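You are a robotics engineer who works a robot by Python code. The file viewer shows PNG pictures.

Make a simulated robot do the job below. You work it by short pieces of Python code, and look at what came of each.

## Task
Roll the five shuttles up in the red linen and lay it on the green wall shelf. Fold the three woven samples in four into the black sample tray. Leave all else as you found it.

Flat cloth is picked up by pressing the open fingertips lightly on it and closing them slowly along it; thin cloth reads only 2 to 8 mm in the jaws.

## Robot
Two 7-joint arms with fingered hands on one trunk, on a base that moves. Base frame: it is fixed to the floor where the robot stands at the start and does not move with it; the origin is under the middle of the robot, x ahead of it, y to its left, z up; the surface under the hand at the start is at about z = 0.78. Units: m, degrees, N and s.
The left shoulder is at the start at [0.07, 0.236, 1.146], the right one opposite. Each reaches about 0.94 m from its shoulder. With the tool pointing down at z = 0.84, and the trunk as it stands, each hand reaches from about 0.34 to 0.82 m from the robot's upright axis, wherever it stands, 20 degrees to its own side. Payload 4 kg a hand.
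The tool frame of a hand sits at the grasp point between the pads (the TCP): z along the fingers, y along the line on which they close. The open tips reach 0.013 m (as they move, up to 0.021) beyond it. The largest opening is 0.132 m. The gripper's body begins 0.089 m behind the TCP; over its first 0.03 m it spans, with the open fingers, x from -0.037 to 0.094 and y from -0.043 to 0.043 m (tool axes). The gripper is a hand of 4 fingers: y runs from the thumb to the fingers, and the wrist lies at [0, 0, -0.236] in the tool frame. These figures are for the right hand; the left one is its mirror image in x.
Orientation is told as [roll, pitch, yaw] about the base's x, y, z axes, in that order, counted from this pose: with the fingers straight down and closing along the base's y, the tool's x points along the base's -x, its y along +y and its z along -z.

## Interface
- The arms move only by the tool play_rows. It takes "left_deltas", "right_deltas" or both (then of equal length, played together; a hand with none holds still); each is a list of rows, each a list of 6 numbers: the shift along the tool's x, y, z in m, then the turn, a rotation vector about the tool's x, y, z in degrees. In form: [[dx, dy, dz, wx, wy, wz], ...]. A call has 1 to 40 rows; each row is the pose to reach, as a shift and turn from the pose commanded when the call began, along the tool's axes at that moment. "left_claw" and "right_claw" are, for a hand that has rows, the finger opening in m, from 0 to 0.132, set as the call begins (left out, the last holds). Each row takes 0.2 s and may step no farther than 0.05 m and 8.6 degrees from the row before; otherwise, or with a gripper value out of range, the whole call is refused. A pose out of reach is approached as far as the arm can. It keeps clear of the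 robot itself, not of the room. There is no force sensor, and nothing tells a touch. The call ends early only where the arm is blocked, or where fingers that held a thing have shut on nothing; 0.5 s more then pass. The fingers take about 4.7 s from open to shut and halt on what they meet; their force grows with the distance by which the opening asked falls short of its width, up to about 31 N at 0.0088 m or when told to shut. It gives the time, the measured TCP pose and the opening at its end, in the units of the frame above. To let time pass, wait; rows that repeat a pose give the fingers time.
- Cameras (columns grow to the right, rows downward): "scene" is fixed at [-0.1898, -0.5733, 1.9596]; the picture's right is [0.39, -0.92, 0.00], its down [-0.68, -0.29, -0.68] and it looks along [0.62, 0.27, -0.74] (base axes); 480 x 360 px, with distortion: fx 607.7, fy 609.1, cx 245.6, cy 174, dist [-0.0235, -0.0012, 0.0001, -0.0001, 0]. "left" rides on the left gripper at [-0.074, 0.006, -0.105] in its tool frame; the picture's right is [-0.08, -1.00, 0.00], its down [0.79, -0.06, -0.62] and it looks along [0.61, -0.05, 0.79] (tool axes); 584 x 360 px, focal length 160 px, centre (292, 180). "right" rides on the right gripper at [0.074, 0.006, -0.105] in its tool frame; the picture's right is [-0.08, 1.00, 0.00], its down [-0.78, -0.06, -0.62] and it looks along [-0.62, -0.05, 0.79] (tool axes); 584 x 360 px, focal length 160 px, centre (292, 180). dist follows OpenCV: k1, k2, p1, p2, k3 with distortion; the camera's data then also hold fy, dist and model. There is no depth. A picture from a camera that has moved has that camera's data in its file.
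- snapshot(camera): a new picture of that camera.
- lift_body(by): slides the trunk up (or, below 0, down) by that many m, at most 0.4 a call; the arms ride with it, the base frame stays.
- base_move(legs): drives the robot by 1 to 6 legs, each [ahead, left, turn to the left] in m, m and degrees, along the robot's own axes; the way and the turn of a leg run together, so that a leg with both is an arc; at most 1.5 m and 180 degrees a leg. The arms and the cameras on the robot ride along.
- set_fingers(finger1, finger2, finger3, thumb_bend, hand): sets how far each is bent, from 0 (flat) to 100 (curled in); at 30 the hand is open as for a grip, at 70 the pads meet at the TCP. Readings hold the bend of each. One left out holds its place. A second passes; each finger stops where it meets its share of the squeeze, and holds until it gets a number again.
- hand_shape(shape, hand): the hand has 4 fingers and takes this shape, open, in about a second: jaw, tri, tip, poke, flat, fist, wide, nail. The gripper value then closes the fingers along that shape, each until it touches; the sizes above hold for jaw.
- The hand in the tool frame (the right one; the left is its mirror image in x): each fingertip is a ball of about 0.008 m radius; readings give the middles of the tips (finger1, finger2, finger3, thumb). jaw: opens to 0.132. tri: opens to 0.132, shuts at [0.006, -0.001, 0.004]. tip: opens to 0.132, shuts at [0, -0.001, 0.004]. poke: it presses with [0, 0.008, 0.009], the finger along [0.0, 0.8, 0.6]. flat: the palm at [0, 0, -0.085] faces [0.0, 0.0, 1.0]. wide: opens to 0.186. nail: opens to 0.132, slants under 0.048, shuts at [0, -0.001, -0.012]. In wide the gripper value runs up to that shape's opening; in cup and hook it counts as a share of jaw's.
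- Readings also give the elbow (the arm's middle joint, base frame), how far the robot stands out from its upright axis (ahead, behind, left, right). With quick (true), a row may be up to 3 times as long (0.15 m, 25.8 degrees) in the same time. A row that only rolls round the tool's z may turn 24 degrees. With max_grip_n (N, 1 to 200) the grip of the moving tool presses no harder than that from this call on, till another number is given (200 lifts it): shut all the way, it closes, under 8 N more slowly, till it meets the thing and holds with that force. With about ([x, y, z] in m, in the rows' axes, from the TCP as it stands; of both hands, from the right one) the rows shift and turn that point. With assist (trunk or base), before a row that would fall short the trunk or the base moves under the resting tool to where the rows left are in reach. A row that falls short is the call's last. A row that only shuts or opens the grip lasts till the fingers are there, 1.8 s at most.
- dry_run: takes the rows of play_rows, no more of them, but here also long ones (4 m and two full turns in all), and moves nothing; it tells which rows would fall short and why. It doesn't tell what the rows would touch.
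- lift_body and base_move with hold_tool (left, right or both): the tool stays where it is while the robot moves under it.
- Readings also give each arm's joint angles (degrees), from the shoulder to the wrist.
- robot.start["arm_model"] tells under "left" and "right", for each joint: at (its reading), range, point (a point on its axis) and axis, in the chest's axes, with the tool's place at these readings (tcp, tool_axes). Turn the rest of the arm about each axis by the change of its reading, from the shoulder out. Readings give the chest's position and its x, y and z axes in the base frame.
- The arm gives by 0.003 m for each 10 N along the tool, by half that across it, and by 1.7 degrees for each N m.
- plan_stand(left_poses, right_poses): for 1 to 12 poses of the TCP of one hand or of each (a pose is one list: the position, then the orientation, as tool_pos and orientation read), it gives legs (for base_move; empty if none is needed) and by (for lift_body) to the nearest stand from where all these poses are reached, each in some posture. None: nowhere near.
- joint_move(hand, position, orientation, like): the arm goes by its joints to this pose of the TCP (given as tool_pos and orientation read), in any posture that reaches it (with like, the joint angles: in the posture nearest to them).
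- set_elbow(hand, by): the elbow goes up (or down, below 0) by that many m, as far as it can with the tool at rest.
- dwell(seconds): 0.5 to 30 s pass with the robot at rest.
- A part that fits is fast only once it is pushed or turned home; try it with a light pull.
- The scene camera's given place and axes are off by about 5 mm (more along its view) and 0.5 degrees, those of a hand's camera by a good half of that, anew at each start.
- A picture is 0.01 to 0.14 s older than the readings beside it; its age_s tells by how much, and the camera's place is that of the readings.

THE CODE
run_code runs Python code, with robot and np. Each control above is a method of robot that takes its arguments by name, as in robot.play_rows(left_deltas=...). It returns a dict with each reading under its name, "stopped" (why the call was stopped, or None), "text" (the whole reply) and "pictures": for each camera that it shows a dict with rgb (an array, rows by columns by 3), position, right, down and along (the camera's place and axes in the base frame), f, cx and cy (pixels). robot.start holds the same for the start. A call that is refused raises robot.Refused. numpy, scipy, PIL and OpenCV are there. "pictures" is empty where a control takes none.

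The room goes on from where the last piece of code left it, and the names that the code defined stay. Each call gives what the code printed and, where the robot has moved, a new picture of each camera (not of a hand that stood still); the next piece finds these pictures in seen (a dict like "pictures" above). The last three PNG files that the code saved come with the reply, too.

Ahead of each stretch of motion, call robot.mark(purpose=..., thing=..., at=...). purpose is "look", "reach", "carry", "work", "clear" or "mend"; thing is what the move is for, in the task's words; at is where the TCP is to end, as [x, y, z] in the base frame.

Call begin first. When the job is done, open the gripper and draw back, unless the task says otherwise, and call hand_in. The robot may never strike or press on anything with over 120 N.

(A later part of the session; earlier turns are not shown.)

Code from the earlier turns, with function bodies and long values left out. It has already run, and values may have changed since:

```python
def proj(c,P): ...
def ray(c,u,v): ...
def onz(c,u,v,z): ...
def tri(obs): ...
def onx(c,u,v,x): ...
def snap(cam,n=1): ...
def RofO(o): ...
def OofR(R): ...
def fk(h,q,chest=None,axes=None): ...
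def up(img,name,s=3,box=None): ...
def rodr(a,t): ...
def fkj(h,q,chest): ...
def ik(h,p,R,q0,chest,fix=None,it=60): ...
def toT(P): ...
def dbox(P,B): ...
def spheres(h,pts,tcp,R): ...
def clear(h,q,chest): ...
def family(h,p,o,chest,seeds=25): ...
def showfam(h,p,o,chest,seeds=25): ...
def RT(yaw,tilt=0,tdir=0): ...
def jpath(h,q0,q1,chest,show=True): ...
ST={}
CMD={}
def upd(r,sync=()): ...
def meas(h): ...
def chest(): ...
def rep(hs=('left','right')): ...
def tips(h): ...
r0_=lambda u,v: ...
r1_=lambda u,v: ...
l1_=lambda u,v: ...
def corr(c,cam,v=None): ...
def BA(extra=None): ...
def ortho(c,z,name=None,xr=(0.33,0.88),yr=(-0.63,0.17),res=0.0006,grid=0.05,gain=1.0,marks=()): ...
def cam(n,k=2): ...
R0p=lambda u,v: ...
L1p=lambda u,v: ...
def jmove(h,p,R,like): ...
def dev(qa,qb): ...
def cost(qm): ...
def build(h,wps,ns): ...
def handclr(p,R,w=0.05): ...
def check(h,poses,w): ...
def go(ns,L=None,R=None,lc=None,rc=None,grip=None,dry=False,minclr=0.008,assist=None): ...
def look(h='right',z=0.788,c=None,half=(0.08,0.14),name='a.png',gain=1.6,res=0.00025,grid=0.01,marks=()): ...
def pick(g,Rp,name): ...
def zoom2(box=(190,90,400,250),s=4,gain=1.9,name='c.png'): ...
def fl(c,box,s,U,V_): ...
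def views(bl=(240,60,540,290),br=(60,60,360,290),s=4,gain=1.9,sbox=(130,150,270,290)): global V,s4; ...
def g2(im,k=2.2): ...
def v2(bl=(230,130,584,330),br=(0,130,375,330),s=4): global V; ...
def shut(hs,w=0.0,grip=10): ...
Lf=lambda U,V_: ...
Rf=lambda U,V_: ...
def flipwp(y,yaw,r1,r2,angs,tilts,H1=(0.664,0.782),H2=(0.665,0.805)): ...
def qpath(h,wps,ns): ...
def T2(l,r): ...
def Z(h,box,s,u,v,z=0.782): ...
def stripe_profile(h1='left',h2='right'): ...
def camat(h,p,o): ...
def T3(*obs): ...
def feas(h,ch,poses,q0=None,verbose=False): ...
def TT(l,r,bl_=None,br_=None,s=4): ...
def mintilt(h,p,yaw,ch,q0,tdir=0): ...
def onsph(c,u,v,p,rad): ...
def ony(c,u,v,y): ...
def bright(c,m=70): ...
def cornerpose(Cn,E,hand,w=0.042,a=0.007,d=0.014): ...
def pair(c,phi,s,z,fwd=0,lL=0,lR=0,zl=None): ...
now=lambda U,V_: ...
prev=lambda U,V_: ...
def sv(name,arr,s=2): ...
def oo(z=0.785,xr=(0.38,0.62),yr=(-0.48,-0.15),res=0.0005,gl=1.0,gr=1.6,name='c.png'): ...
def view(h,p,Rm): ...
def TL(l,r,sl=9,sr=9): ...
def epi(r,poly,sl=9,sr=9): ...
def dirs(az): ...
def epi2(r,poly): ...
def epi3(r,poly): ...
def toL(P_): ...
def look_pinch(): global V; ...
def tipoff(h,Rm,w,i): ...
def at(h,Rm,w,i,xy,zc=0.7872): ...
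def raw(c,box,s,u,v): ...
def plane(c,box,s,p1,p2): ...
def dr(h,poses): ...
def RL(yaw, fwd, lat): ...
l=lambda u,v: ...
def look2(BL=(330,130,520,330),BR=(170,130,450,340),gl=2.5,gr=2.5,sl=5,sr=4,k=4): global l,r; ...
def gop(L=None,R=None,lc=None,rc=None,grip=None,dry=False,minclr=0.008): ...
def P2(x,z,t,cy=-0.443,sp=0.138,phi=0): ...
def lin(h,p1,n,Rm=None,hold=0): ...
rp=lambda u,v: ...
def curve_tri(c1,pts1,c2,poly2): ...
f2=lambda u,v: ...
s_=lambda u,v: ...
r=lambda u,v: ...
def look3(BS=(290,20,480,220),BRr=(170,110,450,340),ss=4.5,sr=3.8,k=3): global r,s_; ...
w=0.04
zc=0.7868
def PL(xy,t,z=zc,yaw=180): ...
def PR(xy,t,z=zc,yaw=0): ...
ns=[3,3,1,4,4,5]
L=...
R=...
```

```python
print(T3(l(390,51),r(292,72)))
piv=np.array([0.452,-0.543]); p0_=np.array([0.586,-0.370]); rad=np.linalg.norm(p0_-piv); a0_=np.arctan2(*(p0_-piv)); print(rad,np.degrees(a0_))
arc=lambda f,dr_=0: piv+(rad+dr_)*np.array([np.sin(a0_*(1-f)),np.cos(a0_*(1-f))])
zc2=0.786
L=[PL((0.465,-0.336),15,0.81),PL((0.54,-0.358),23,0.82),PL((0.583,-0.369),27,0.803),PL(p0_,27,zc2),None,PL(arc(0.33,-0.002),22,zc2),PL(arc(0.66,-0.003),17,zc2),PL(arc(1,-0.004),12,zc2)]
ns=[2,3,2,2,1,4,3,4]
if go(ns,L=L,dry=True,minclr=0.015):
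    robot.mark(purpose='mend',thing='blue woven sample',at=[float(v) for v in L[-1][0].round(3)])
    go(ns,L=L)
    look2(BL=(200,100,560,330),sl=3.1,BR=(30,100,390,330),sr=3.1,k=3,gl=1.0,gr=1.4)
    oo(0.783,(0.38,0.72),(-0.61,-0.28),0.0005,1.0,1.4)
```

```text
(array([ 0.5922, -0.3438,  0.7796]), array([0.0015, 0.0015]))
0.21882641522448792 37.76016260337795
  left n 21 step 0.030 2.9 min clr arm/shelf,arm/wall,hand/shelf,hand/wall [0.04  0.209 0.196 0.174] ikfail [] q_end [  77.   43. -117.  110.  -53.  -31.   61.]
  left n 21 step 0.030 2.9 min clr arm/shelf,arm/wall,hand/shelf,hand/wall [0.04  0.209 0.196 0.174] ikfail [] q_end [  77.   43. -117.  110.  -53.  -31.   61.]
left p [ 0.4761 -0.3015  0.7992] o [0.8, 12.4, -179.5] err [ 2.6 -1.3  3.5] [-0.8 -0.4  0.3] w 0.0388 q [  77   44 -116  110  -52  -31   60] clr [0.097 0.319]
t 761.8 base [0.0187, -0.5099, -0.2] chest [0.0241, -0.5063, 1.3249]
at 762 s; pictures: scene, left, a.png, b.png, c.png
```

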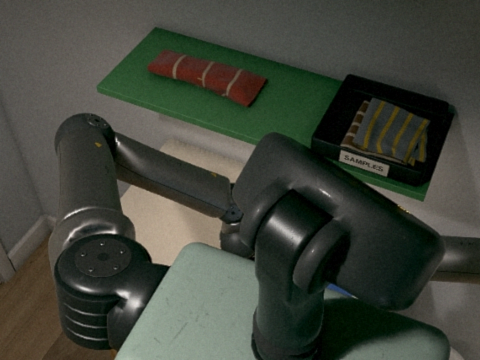

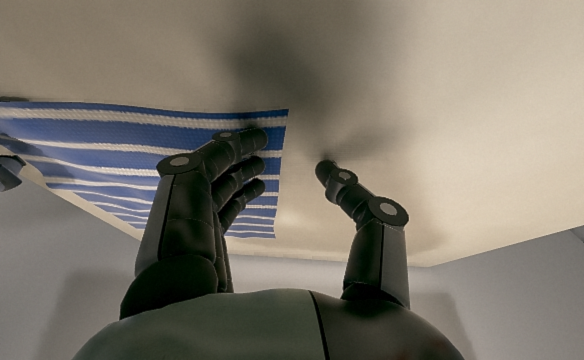

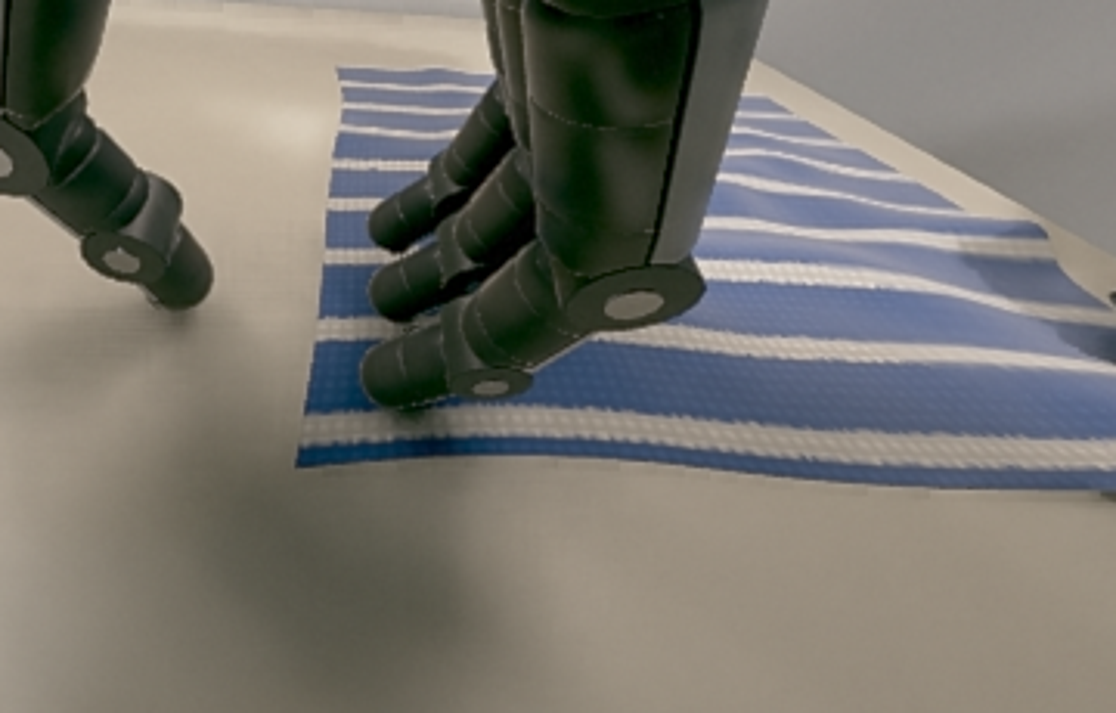

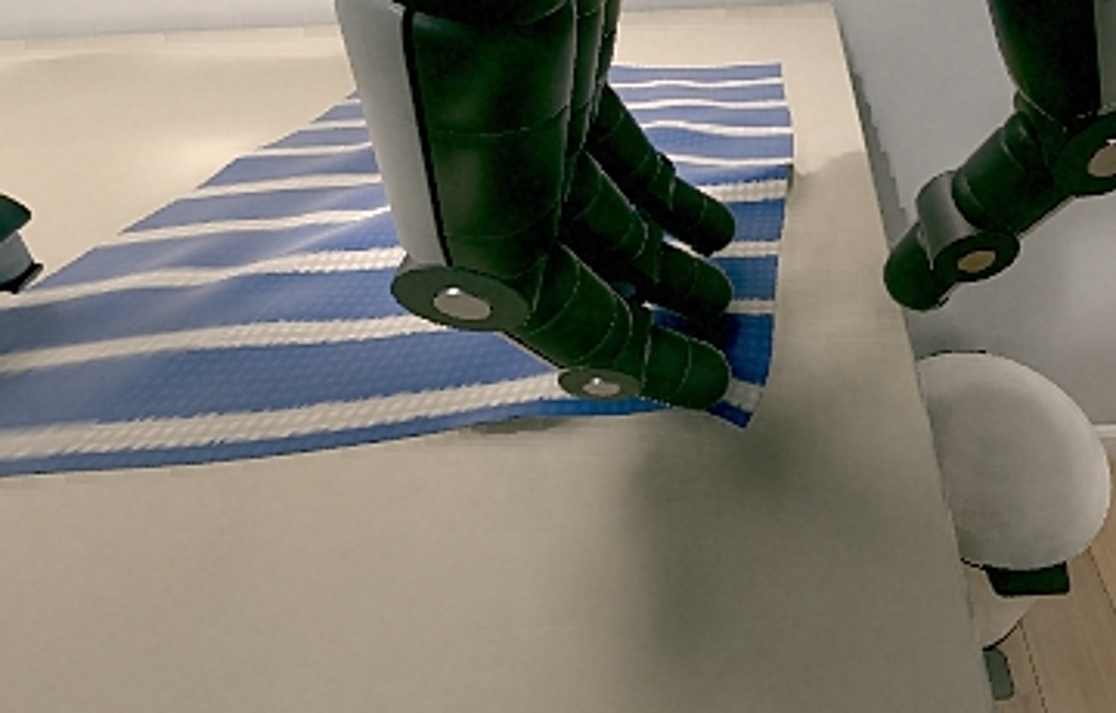

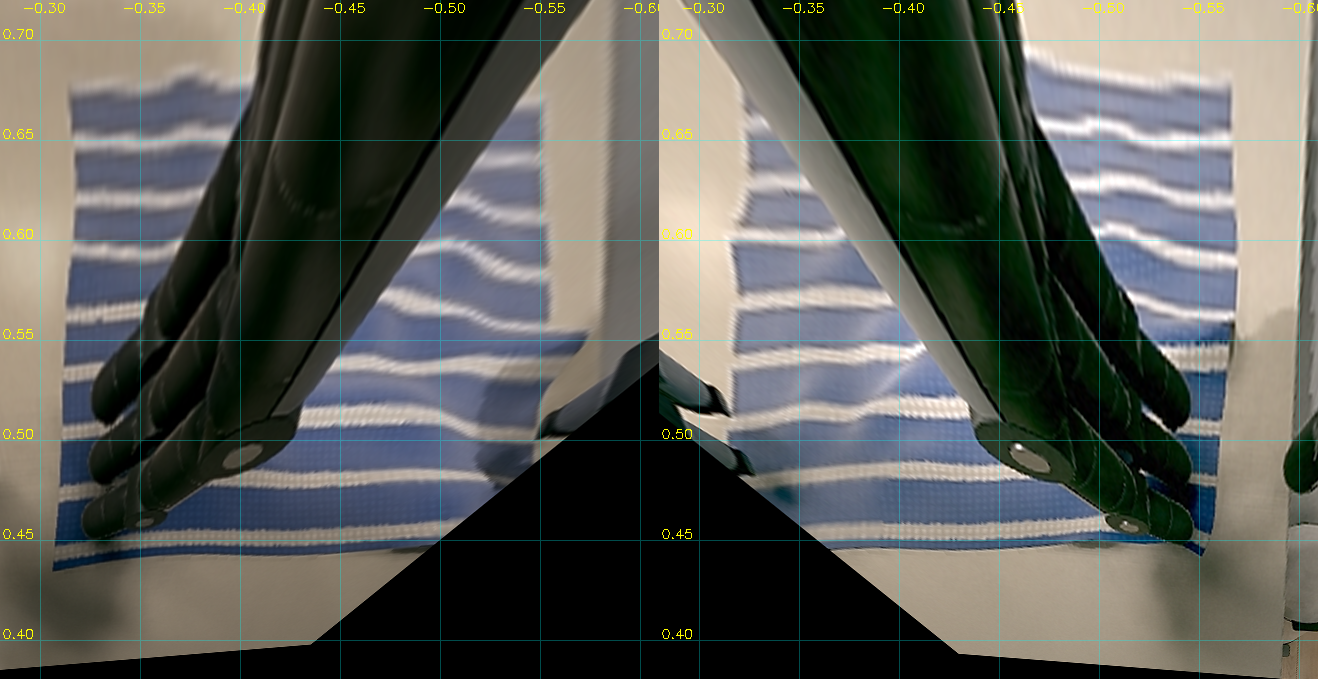

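```python
w0=0.036
pl,yl=cornerpose(np.array([0.435,-0.3065,0.781]),np.array([0.4425,-0.37,0.781]),'left',w=w0,a=0.008,d=0.014)
pr,yr_=cornerpose(np.array([0.4445,-0.555,0.781]),np.array([0.4475,-0.49,0.781]),'right',w=w0,a=0.008,d=0.014)
print(pl,yl,pr,yr_)
L=[(CMD['left'][0]+[-0.004,-0.006,0.016],RT(181,9,0)),(np.r_[pl,0.81],RT(yl,1,0)),(np.r_[pl,0.7915],RT(yl,1,0))]
R=[(CMD['right'][0]+[-0.003,0.008,0.016],RT(0,9,0)),(np.r_[pr,0.81],RT(yr_,1,0)),(np.r_[pr,0.7915],RT(yr_,1,0))]
robot.mark(purpose='reach',thing='blue woven sample',at=[float(pr[0]),float(pr[1]),0.7915])
go([2,3,3],L=L,R=R,lc=w0,rc=w0)
look2(BL=(200,130,440,300),sl=4.5,BR=(150,130,390,300),sr=4.5,k=2,gl=1.2,gr=1.6)
oo(0.782,(0.38,0.56),(-0.59,-0.28),0.0005,1.0,1.4)
```

```text
[ 0.45300868 -0.33961627] 186.73601121411937 [ 0.46009878 -0.52068269] -2.642545294064724
  left n 8 step 0.017 4.3 min clr arm/shelf,arm/wall,hand/shelf,hand/wall [0.066 0.304 0.236 0.308] ikfail [] q_end [  76.   35. -113.  103.  -62.  -19.   73.]
  right n 8 step 0.020 3.7 min clr arm/shelf,arm/wall,hand/shelf,hand/wall [0.057 0.295 0.232 0.299] ikfail [] q_end [  77.    9. -114.   90.  -64.  -14.   83.]
left p [ 0.4534 -0.3397  0.7948] o [0.1, 1.0, -173.2] err [ 0.4 -0.1  3.3] [ 0.  -0.   0.1] w 0.0367 q [  76   35 -113  104  -62  -19   73] clr [0.068 0.307]
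right p [ 0.4599 -0.5199  0.7949] o [0.2, -1.0, -2.6] err [-0.2  0.8  3.4] [ 0.2 -0.   0. ] w 0.0357 q [  77    9 -114   90  -64  -14   83] clr [0.059 0.297]
t 763.9 base [0.0187, -0.5099, -0.2] chest [0.0237, -0.5068, 1.326]
at 764 s; pictures: scene, right, left, a.png, b.png, c.png
```

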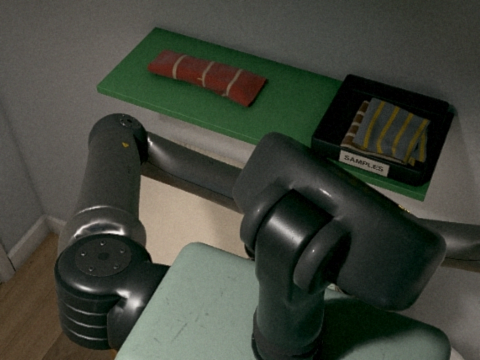

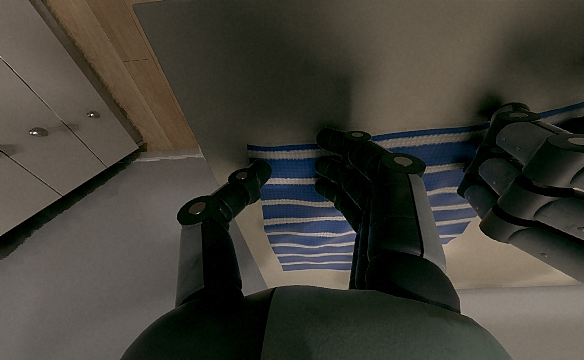

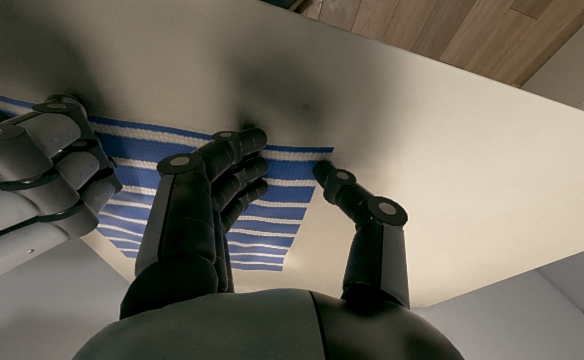

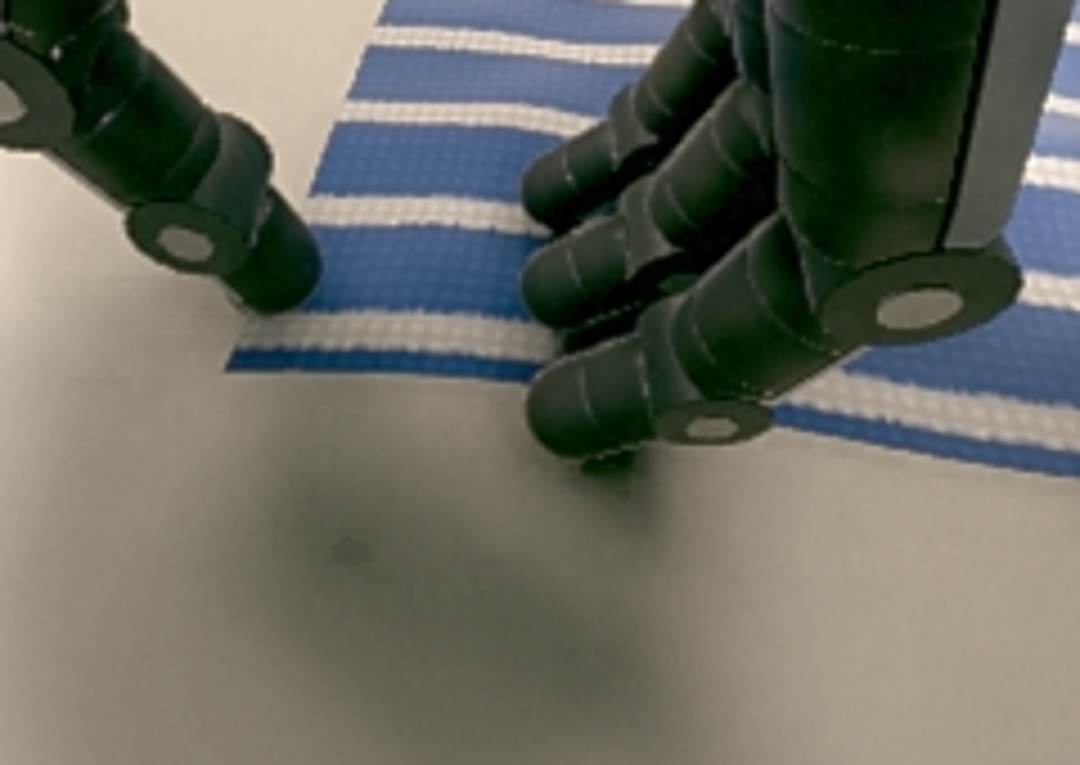

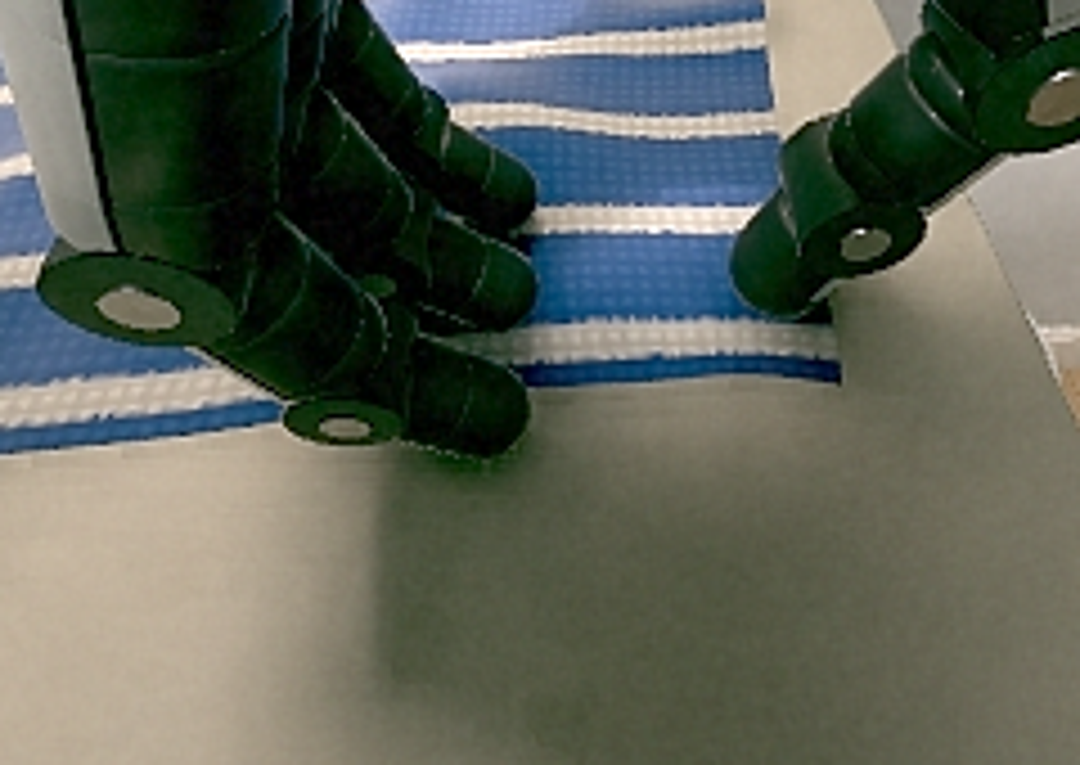

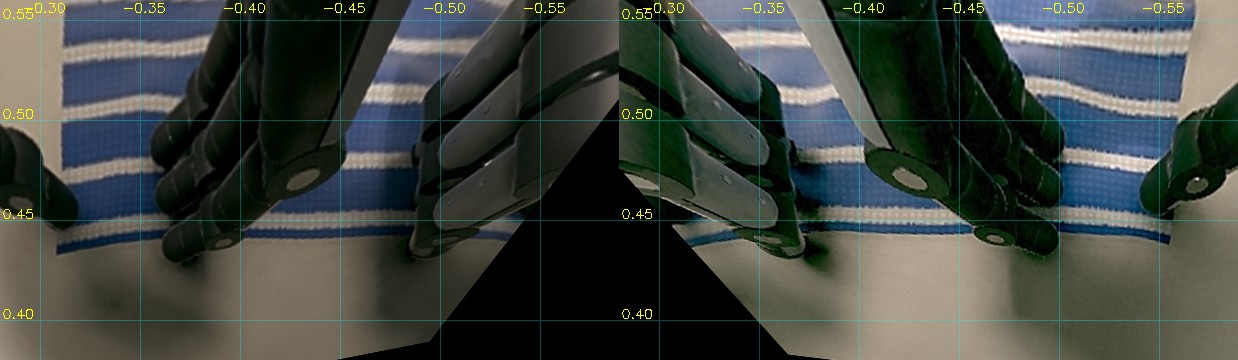

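```python
eL=np.array([-np.sin(np.radians(yl)),np.cos(np.radians(yl)),0]); eR=np.array([-np.sin(np.radians(yr_)),np.cos(np.radians(yr_)),0])
gop(L=lin('left',CMD['left'][0]+0.017*eL,6,hold=5),R=lin('right',CMD['right'][0]+0.017*eR,6,hold=5),lc=0.0,rc=0.0,grip=10)
print(ST['left_fingertips'],ST['right_fingertips'])
look2(BL=(200,130,440,300),sl=4.5,BR=(150,130,390,300),sr=4.5,k=2,gl=1.4,gr=1.8)
```

```text
left n 11 step 0.003 0.0 min clr arm/shelf,arm/wall,hand/shelf,hand/wall [0.064 0.302 0.257 0.321] ikfail [] q_end [  76.   32. -113.  102.  -62.  -19.   75.]
  right n 11 step 0.003 0.0 min clr arm/shelf,arm/wall,hand/shelf,hand/wall [0.058 0.295 0.255 0.315] ikfail [] q_end [  76.    7. -114.   87.  -64.  -13.   83.]
left p [ 0.4558 -0.3593  0.7953] o [0.5, 1.0, -173.3] err [ 0.8 -2.8  3.8] [-0.4 -0.1 -0. ] w 0.0 q [  76   32 -112  102  -62  -19   75] clr [0.065 0.304]
right p [ 0.4604 -0.5028  0.7949] o [0.2, -1.1, -2.4] err [-0.5  0.9  3.4] [ 0.1 -0.1  0.2] w 0.0 q [  77    7 -113   88  -64  -14   83] clr [0.06  0.298]
t 766.6 base [0.0187, -0.5099, -0.2] chest [0.0236, -0.5071, 1.3257]
[[-0.0229, -0.0034, 0.004], [0.0001, 0.0075, 0.0064], [0.0225, 0.0015, 0.0045], [-0.0003, -0.011, 0.0025]] [[0.0227, -0.0018, 0.0031], [-0.0001, 0.0073, 0.0044], [-0.0225, -0.0006, 0.0031], [0.0006, -0.0118, 0.0021]]
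at 767 s; pictures: scene, right, left, a.png, b.png
```

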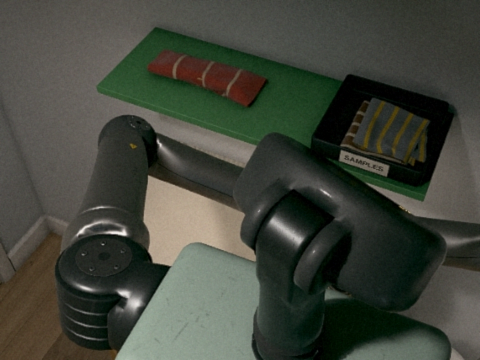

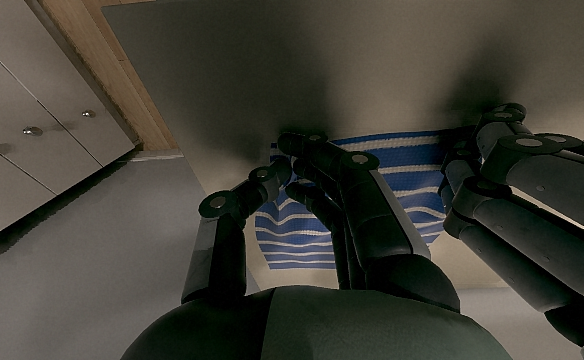

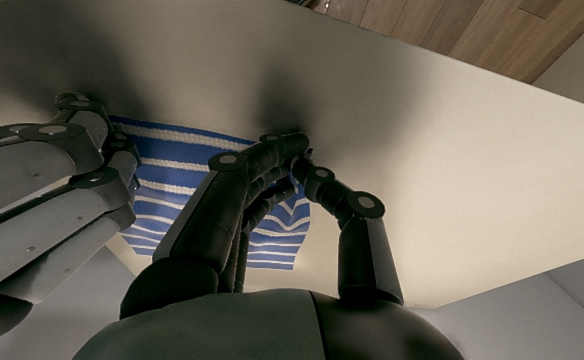

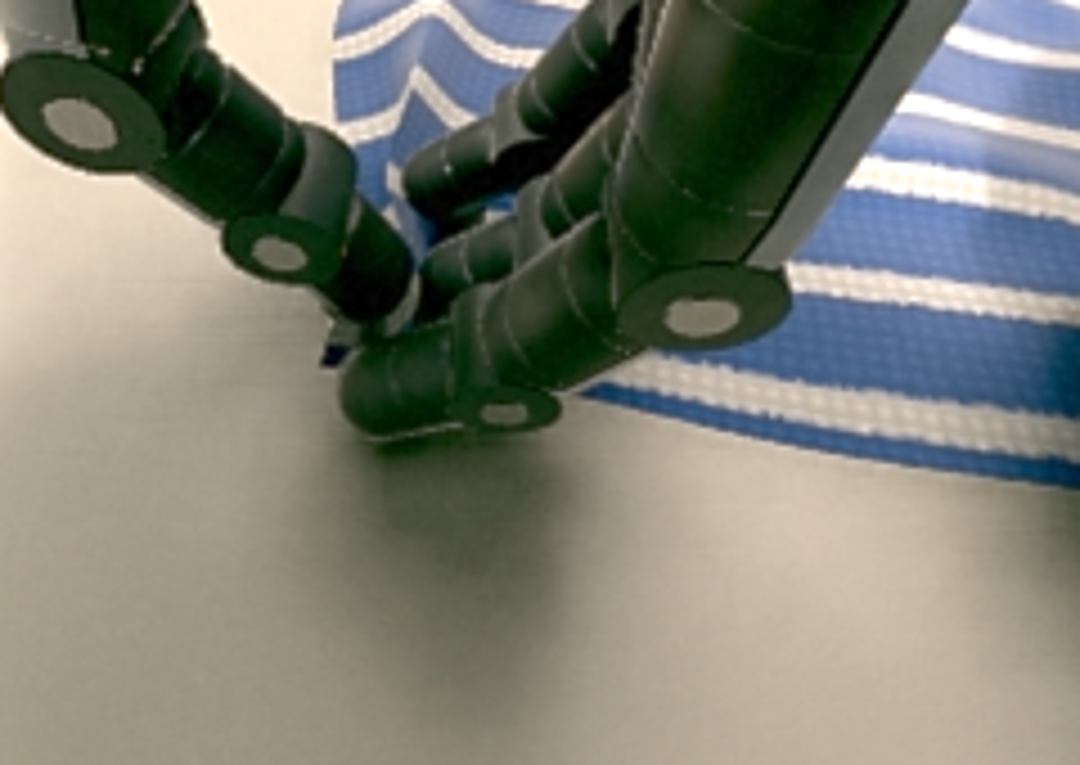

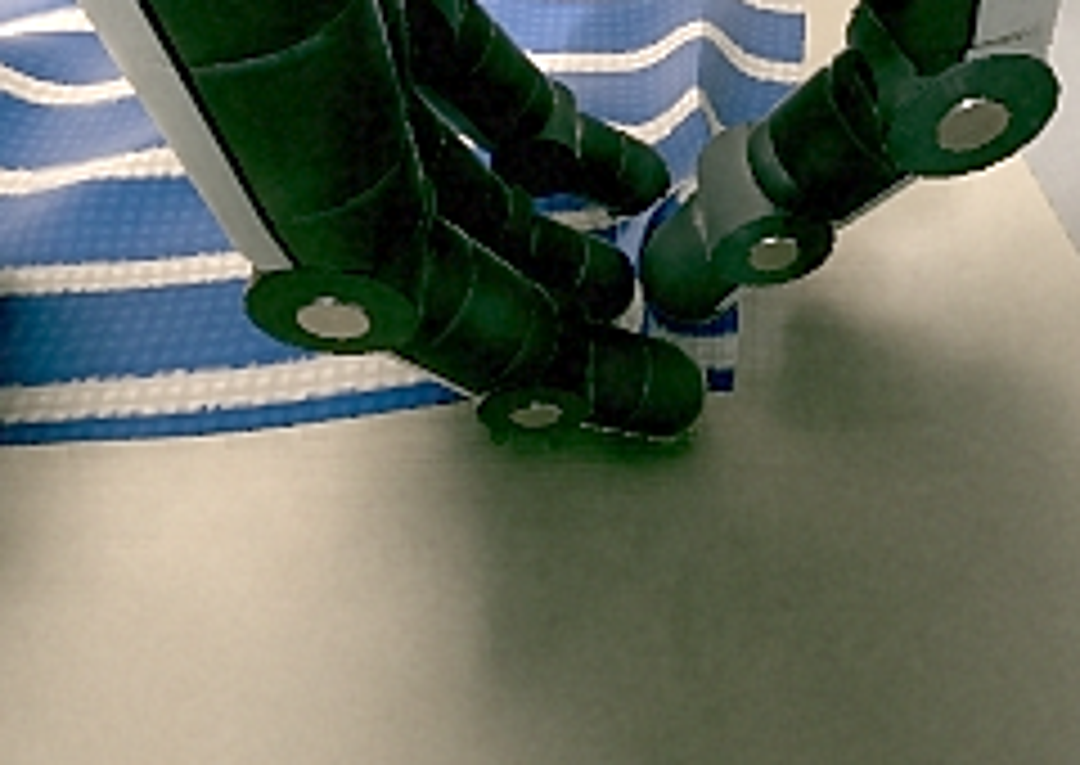

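```python
cyb=-0.431; spb=0.146
PB=lambda x,z,t,cy=cyb,phi=0: P2(x,z,t,cy,spb,phi)
W=[PB(0.458,0.83,2),PB(0.46,0.92,6),PB(0.445,1.02,9),PB(0.375,1.015,3),PB(0.33,0.965,0.1),PB(0.325,0.905,0.1),PB(0.385,0.885,5),PB(0.46,0.885,14),PB(0.54,0.89,22)]
ns=[2,3,4,3,3,3,3,4,5]
print(go(ns,L=[w_[0] for w_ in W],R=[w_[1] for w_ in W],dry=True))
```

```text
left n 30 step 0.033 3.4 min clr arm/shelf,arm/wall,hand/shelf,hand/wall [0.063 0.266 0.106 0.239] ikfail [] q_end [  84.   36. -110.  112.  -64.  -34.   72.]
  right n 30 step 0.033 2.6 min clr arm/shelf,arm/wall,hand/shelf,hand/wall [0.06  0.261 0.101 0.233] ikfail [] q_end [  88.    8. -113.   99.  -67.  -27.   90.]
True
at 767 s; pictures: scene
```

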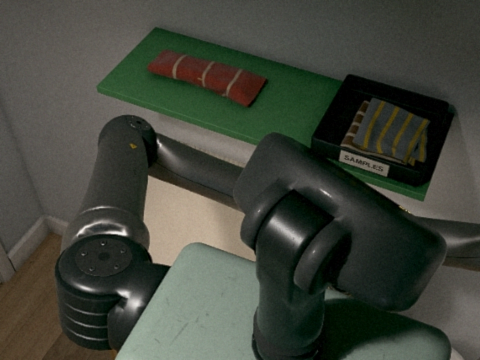

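```python
robot.mark(purpose='work',thing='blue woven sample',at=[0.445,-0.431,1.02])
go(ns[:3],L=[w_[0] for w_ in W[:3]],R=[w_[1] for w_ in W[:3]])
look2(BL=(200,130,520,360),sl=3.5,BR=(70,130,390,360),sr=3.5,k=2,gl=1.0,gr=1.4)
```

```text
left n 9 step 0.033 3.4 min clr arm/shelf,arm/wall,hand/shelf,hand/wall [0.063 0.302 0.11  0.32 ] ikfail [] q_end [ 100.   39. -101.  131.  -82.   -6.   92.]
  right n 9 step 0.033 1.6 min clr arm/shelf,arm/wall,hand/shelf,hand/wall [0.06  0.299 0.105 0.315] ikfail [] q_end [ 99.  11. -98. 115. -83.  -3. 104.]
left p [ 0.4453 -0.3583  1.0192] o [0.2, 9.1, 179.9] err [ 0.3 -0.3 -0.8] [-0.2 -0.1 -0.1] w 0.0 q [ 110   36 -113  132  -72   -4   94] clr [0.105 0.344]
right p [ 0.4445 -0.5039  1.0195] o [-0.1, -8.7, 0.3] err [-0.5  0.1 -0.5] [-0.1  0.3  0.3] w 0.0 q [ 110    8 -110  118  -69    2  107] clr [0.1   0.332]
t 769.8 base [0.0187, -0.5099, -0.2] chest [0.0252, -0.5065, 1.3255]
at 770 s; pictures: scene, right, left, a.png, b.png
```

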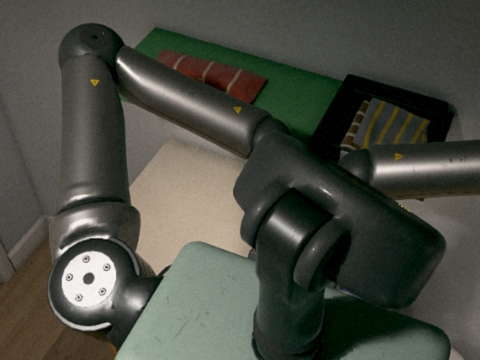

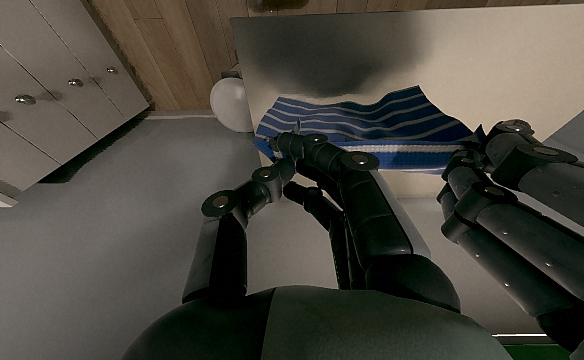

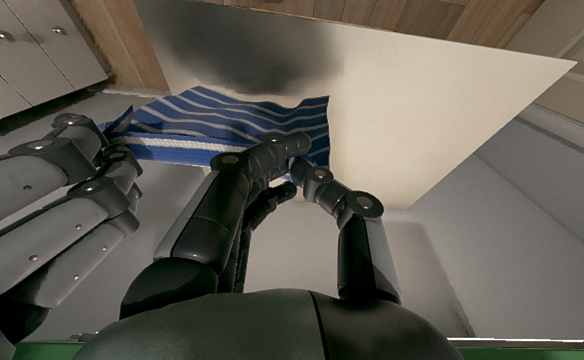

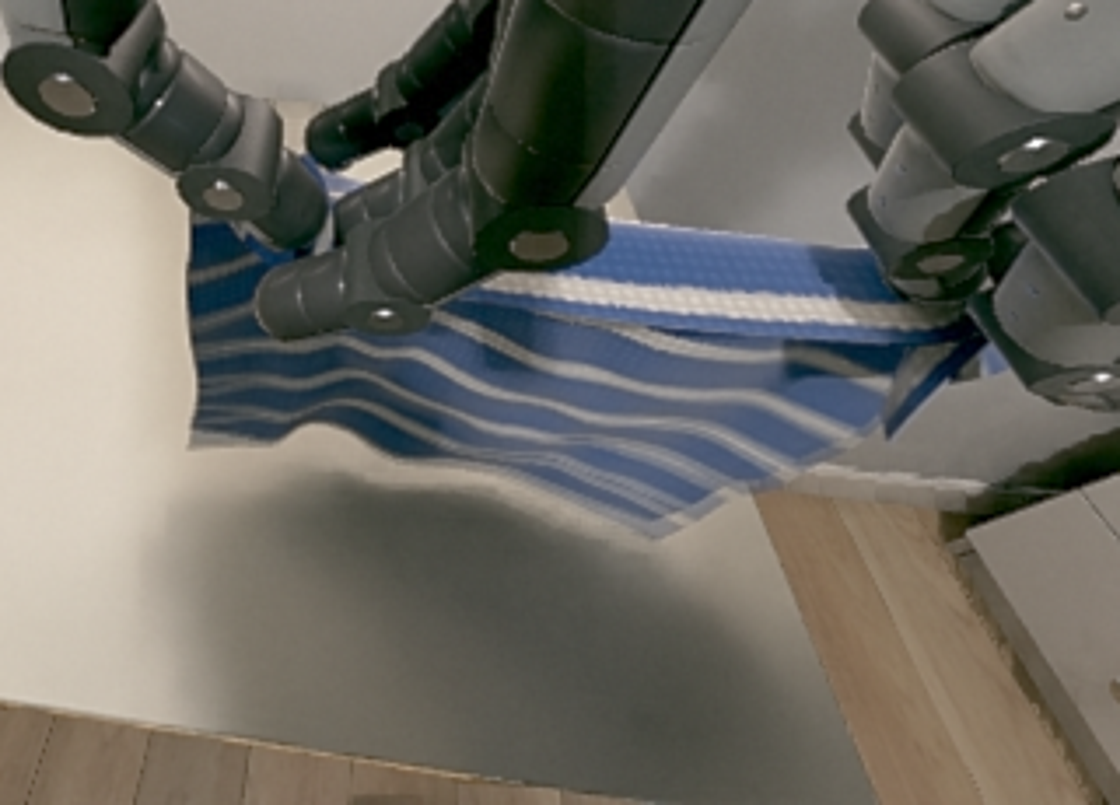

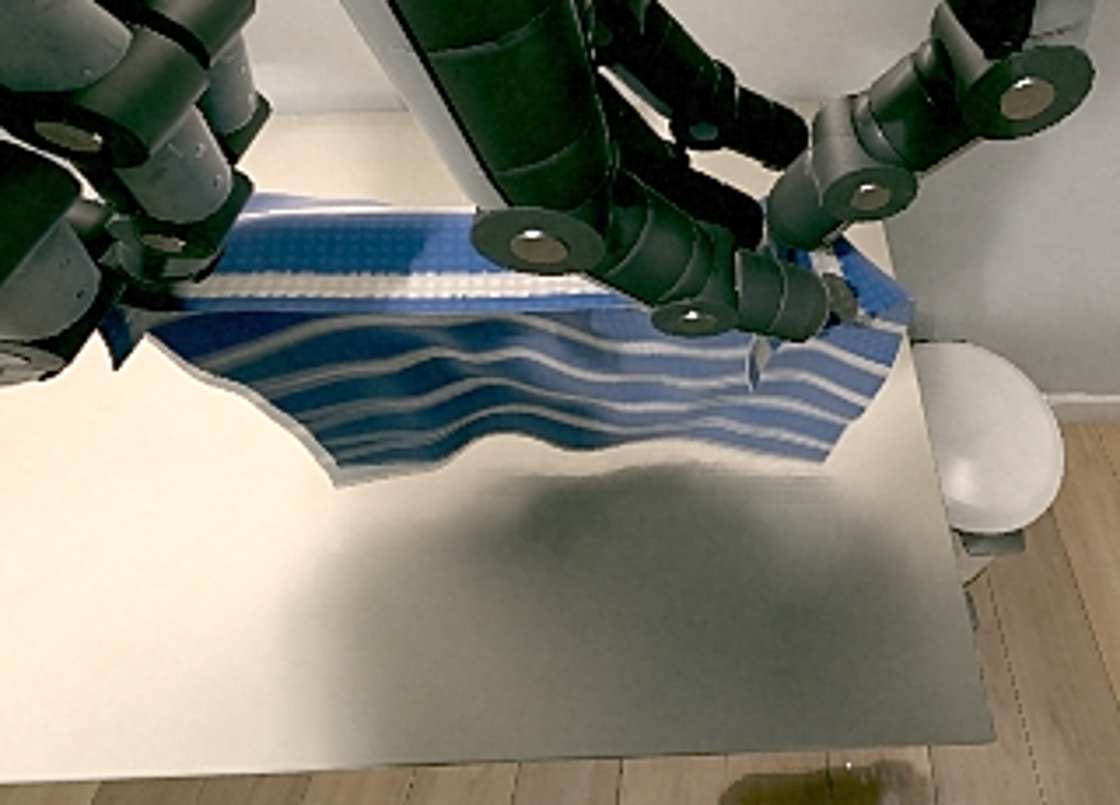

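```python
robot.mark(purpose='work',thing='blue woven sample',at=[0.47,-0.431,0.828])
W2=W[3:]+[PB(0.53,0.862,17),PB(0.497,0.84,10),PB(0.47,0.83,5)]
go(ns[3:]+[3,3,3],L=[w_[0] for w_ in W2],R=[w_[1] for w_ in W2])
look2(BL=(150,130,520,360),sl=3,BR=(70,130,440,360),sr=3,k=3,gl=1.0,gr=1.4)
oo(0.781,(0.36,0.62),(-0.59,-0.27),0.0005,1.0,1.4)
```

```text
left n 30 step 0.030 2.6 min clr arm/shelf,arm/wall,hand/shelf,hand/wall [0.058 0.266 0.123 0.239] ikfail [4] q_end [  77.   34. -108.  107.  -67.  -22.   71.]
  right n 30 step 0.030 2.6 min clr arm/shelf,arm/wall,hand/shelf,hand/wall [0.068 0.261 0.118 0.233] ikfail [] q_end [  90.    3. -125.   96.  -55.   -8.   93.]
left p [ 0.4706 -0.3587  0.8297] o [0.2, 5.0, 179.8] err [ 0.6 -0.7 -0.3] [-0.2  0.  -0.2] w 0.0 q [  88   30 -123  109  -57  -17   75] clr [0.072 0.311]
right p [ 0.469  -0.5037  0.829 ] o [-0.1, -5.1, 0.1] err [-1.   0.3 -1. ] [-0.1 -0.1  0.1] w 0.0 q [  90    2 -125   96  -55   -9   92] clr [0.079 0.307]
t 777.6 base [0.0187, -0.5099, -0.2] chest [0.0256, -0.5064, 1.3249]
at 778 s; pictures: scene, right, left, a.png, b.png, c.png
```

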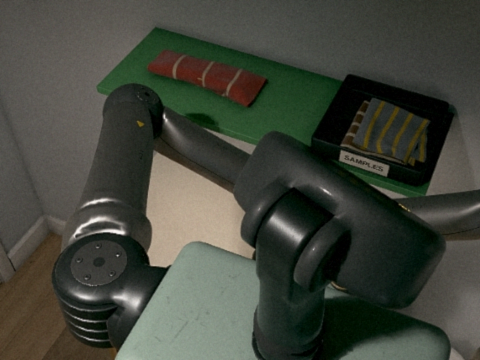

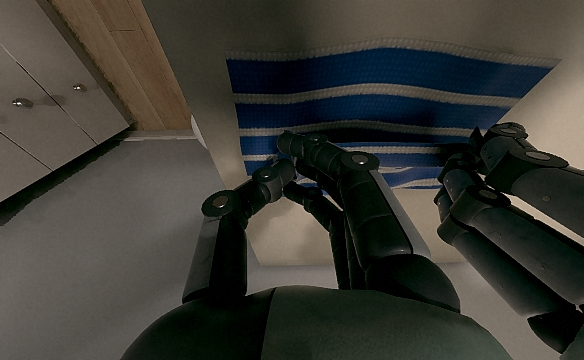

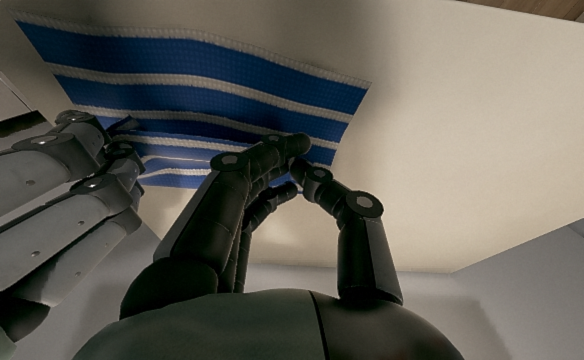

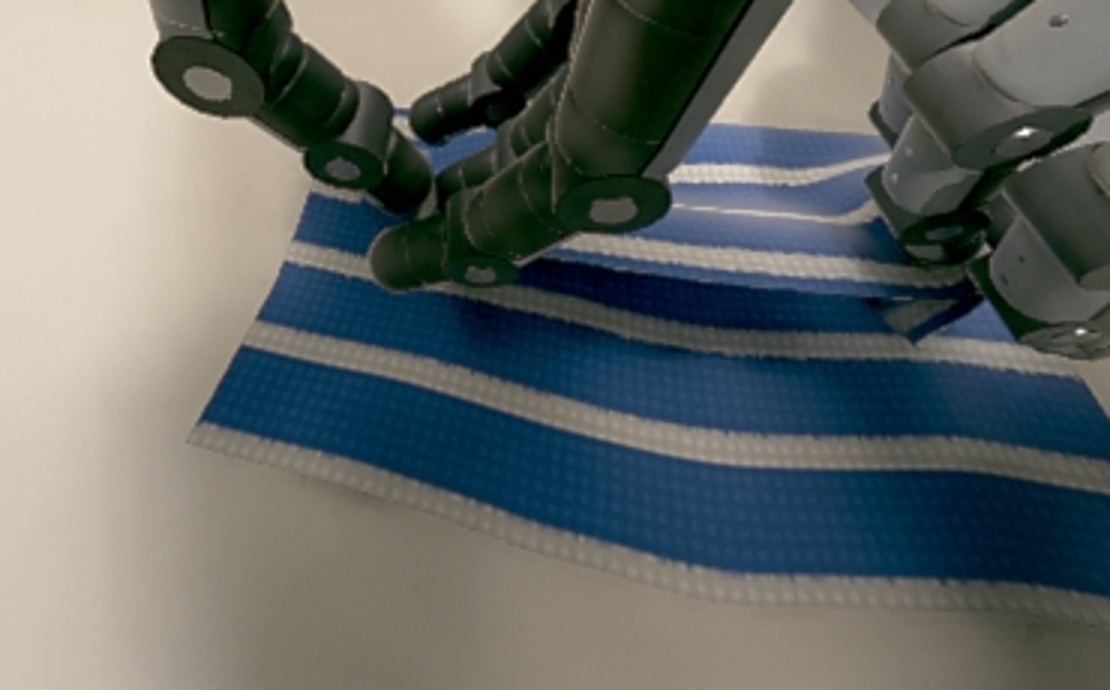

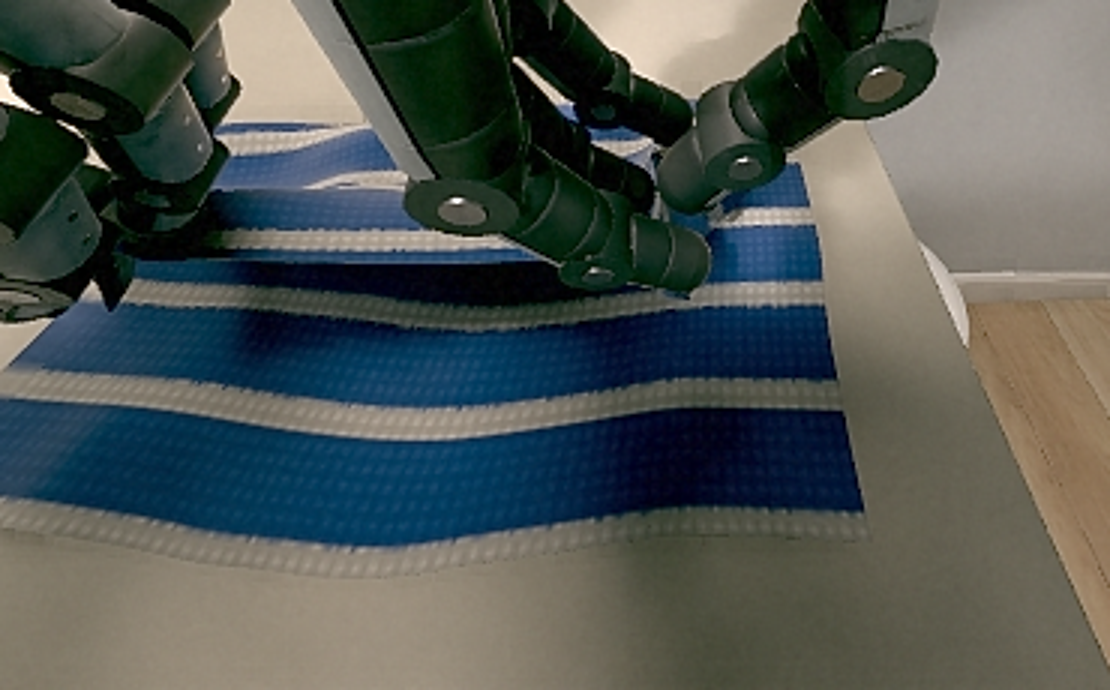

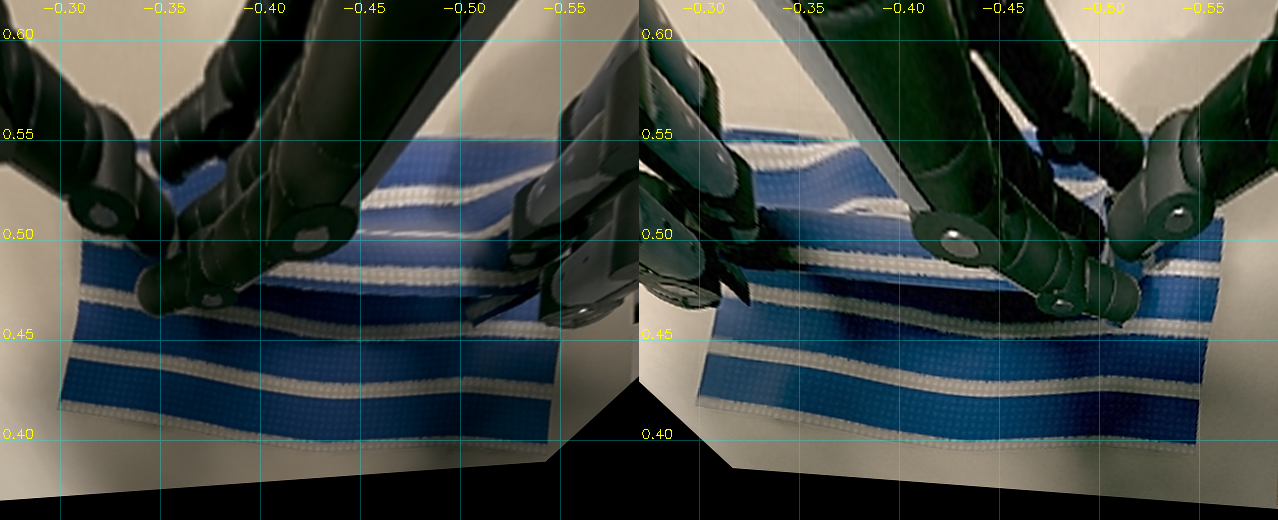

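```python
yaw_=-4
L=[((0.44,-0.353,0.826),RT(178,3,0)),((0.422,-0.351,0.818),RT(176,1,0)),((0.42,-0.359,0.80),RT(176,1,0)),((0.42,-0.359,0.792),RT(176,1,0))]
R=[((0.434,-0.499,0.826),RT(-2,3,0)),((0.411,-0.497,0.818),RT(-2,1,0)),((0.409,-0.489,0.80),RT(-2,1,0)),((0.409,-0.489,0.792),RT(-2,1,0))]
robot.mark(purpose='work',thing='blue woven sample',at=[0.409,-0.489,0.792])
go([2,2,3,2],L=L,R=R)
robot.mark(purpose='clear',thing='blue woven sample',at=[0.41,-0.52,0.855])
gop(L=lin('left',(0.422,-0.329,0.792),9),R=lin('right',(0.408,-0.519,0.792),9),lc=0.046,rc=0.046)
go([3],L=[((0.425,-0.325,0.855),RT(177,3,0))],R=[((0.412,-0.525,0.855),RT(-2,3,0))])
look2(BL=(150,130,520,360),sl=3,BR=(70,130,440,360),sr=3,k=3,gl=1.0,gr=1.4)
oo(0.783,(0.35,0.60),(-0.59,-0.27),0.0005,1.0,1.4)
```

```text
left n 9 step 0.018 1.8 min clr arm/shelf,arm/wall,hand/shelf,hand/wall [0.078 0.317 0.223 0.323] ikfail [] q_end [  83.   29. -125.  109.  -55.  -19.   73.]
  right n 9 step 0.022 1.6 min clr arm/shelf,arm/wall,hand/shelf,hand/wall [0.085 0.313 0.222 0.32 ] ikfail [] q_end [  84.   -0. -126.   97.  -55.  -11.   98.]
left p [ 0.4213 -0.3599  0.7967] o [0.1, 1.2, 176.0] err [ 1.3 -0.9  4.7] [-0.2 -0.2 -0. ] w 0.0 q [  83   30 -124  110  -55  -19   72] clr [0.099 0.338]
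right p [ 0.4081 -0.4884  0.7968] o [0.0, -1.3, -1.7] err [-0.9  0.6  4.8] [-0.  -0.3  0.3] w 0.0 q [  85    0 -126   97  -55  -11   98] clr [0.109 0.321]
t 779.6 base [0.0187, -0.5099, -0.2] chest [0.0229, -0.5066, 1.3248]
  left n 9 step 0.003 0.0 min clr arm/shelf,arm/wall,hand/shelf,hand/wall [0.097 0.335 0.271 0.36 ] ikfail [] q_end [  83.   34. -126.  110.  -54.  -19.   68.]
  right n 9 step 0.003 0.0 min clr arm/shelf,arm/wall,hand/shelf,hand/wall [0.103 0.318 0.275 0.368] ikfail [] q_end [  85.    4. -128.  100.  -53.  -12.   96.]
left p [ 0.4229 -0.3339  0.7949] o [1.0, 1.1, 176.0] err [ 0.9 -4.9  2.9] [-1.1 -0.  -0. ] w 0.0442 q [  83   35 -125  110  -53  -19   68] clr [0.098 0.337]
right p [ 0.4075 -0.514   0.7956] o [1.1, -1.3, -1.7] err [-0.5  5.   3.6] [ 1.1 -0.3  0.3] w 0.0471 q [  85    4 -127  101  -53  -13   96] clr [0.106 0.318]
t 782.0 base [0.0187, -0.5099, -0.2] chest [0.0234, -0.5063, 1.3247]
  left n 3 step 0.030 1.1 min clr arm/shelf,arm/wall,hand/shelf,hand/wall [0.097 0.337 0.216 0.357] ikfail [] q_end [  90.   38. -123.  119.  -60.  -18.   74.]
  right n 3 step 0.031 1.0 min clr arm/shelf,arm/wall,hand/shelf,hand/wall [0.106 0.314 0.22  0.363] ikfail [] q_end [  92.    7. -123.  109.  -58.  -11.  102.]
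left p [ 0.4252 -0.3252  0.8545] o [0.0, 3.0, 177.0] err [ 0.2 -0.2 -0.5] [-0.2  0.  -0. ] w 0.0463 q [  90   38 -123  119  -60  -18   74] clr [0.108 0.345]
right p [ 0.4112 -0.5255  0.8549] o [0.2, -2.8, -1.7] err [-0.8 -0.5 -0.1] [0.1 0.2 0.3] w 0.0452 q [  93    6 -124  110  -58  -11  102] clr [0.122 0.313]
t 783.6 base [0.0186, -0.5099, -0.2] chest [0.0248, -0.5064, 1.3261]
at 784 s; pictures: scene, right, left, a.png, b.png, c.png
```

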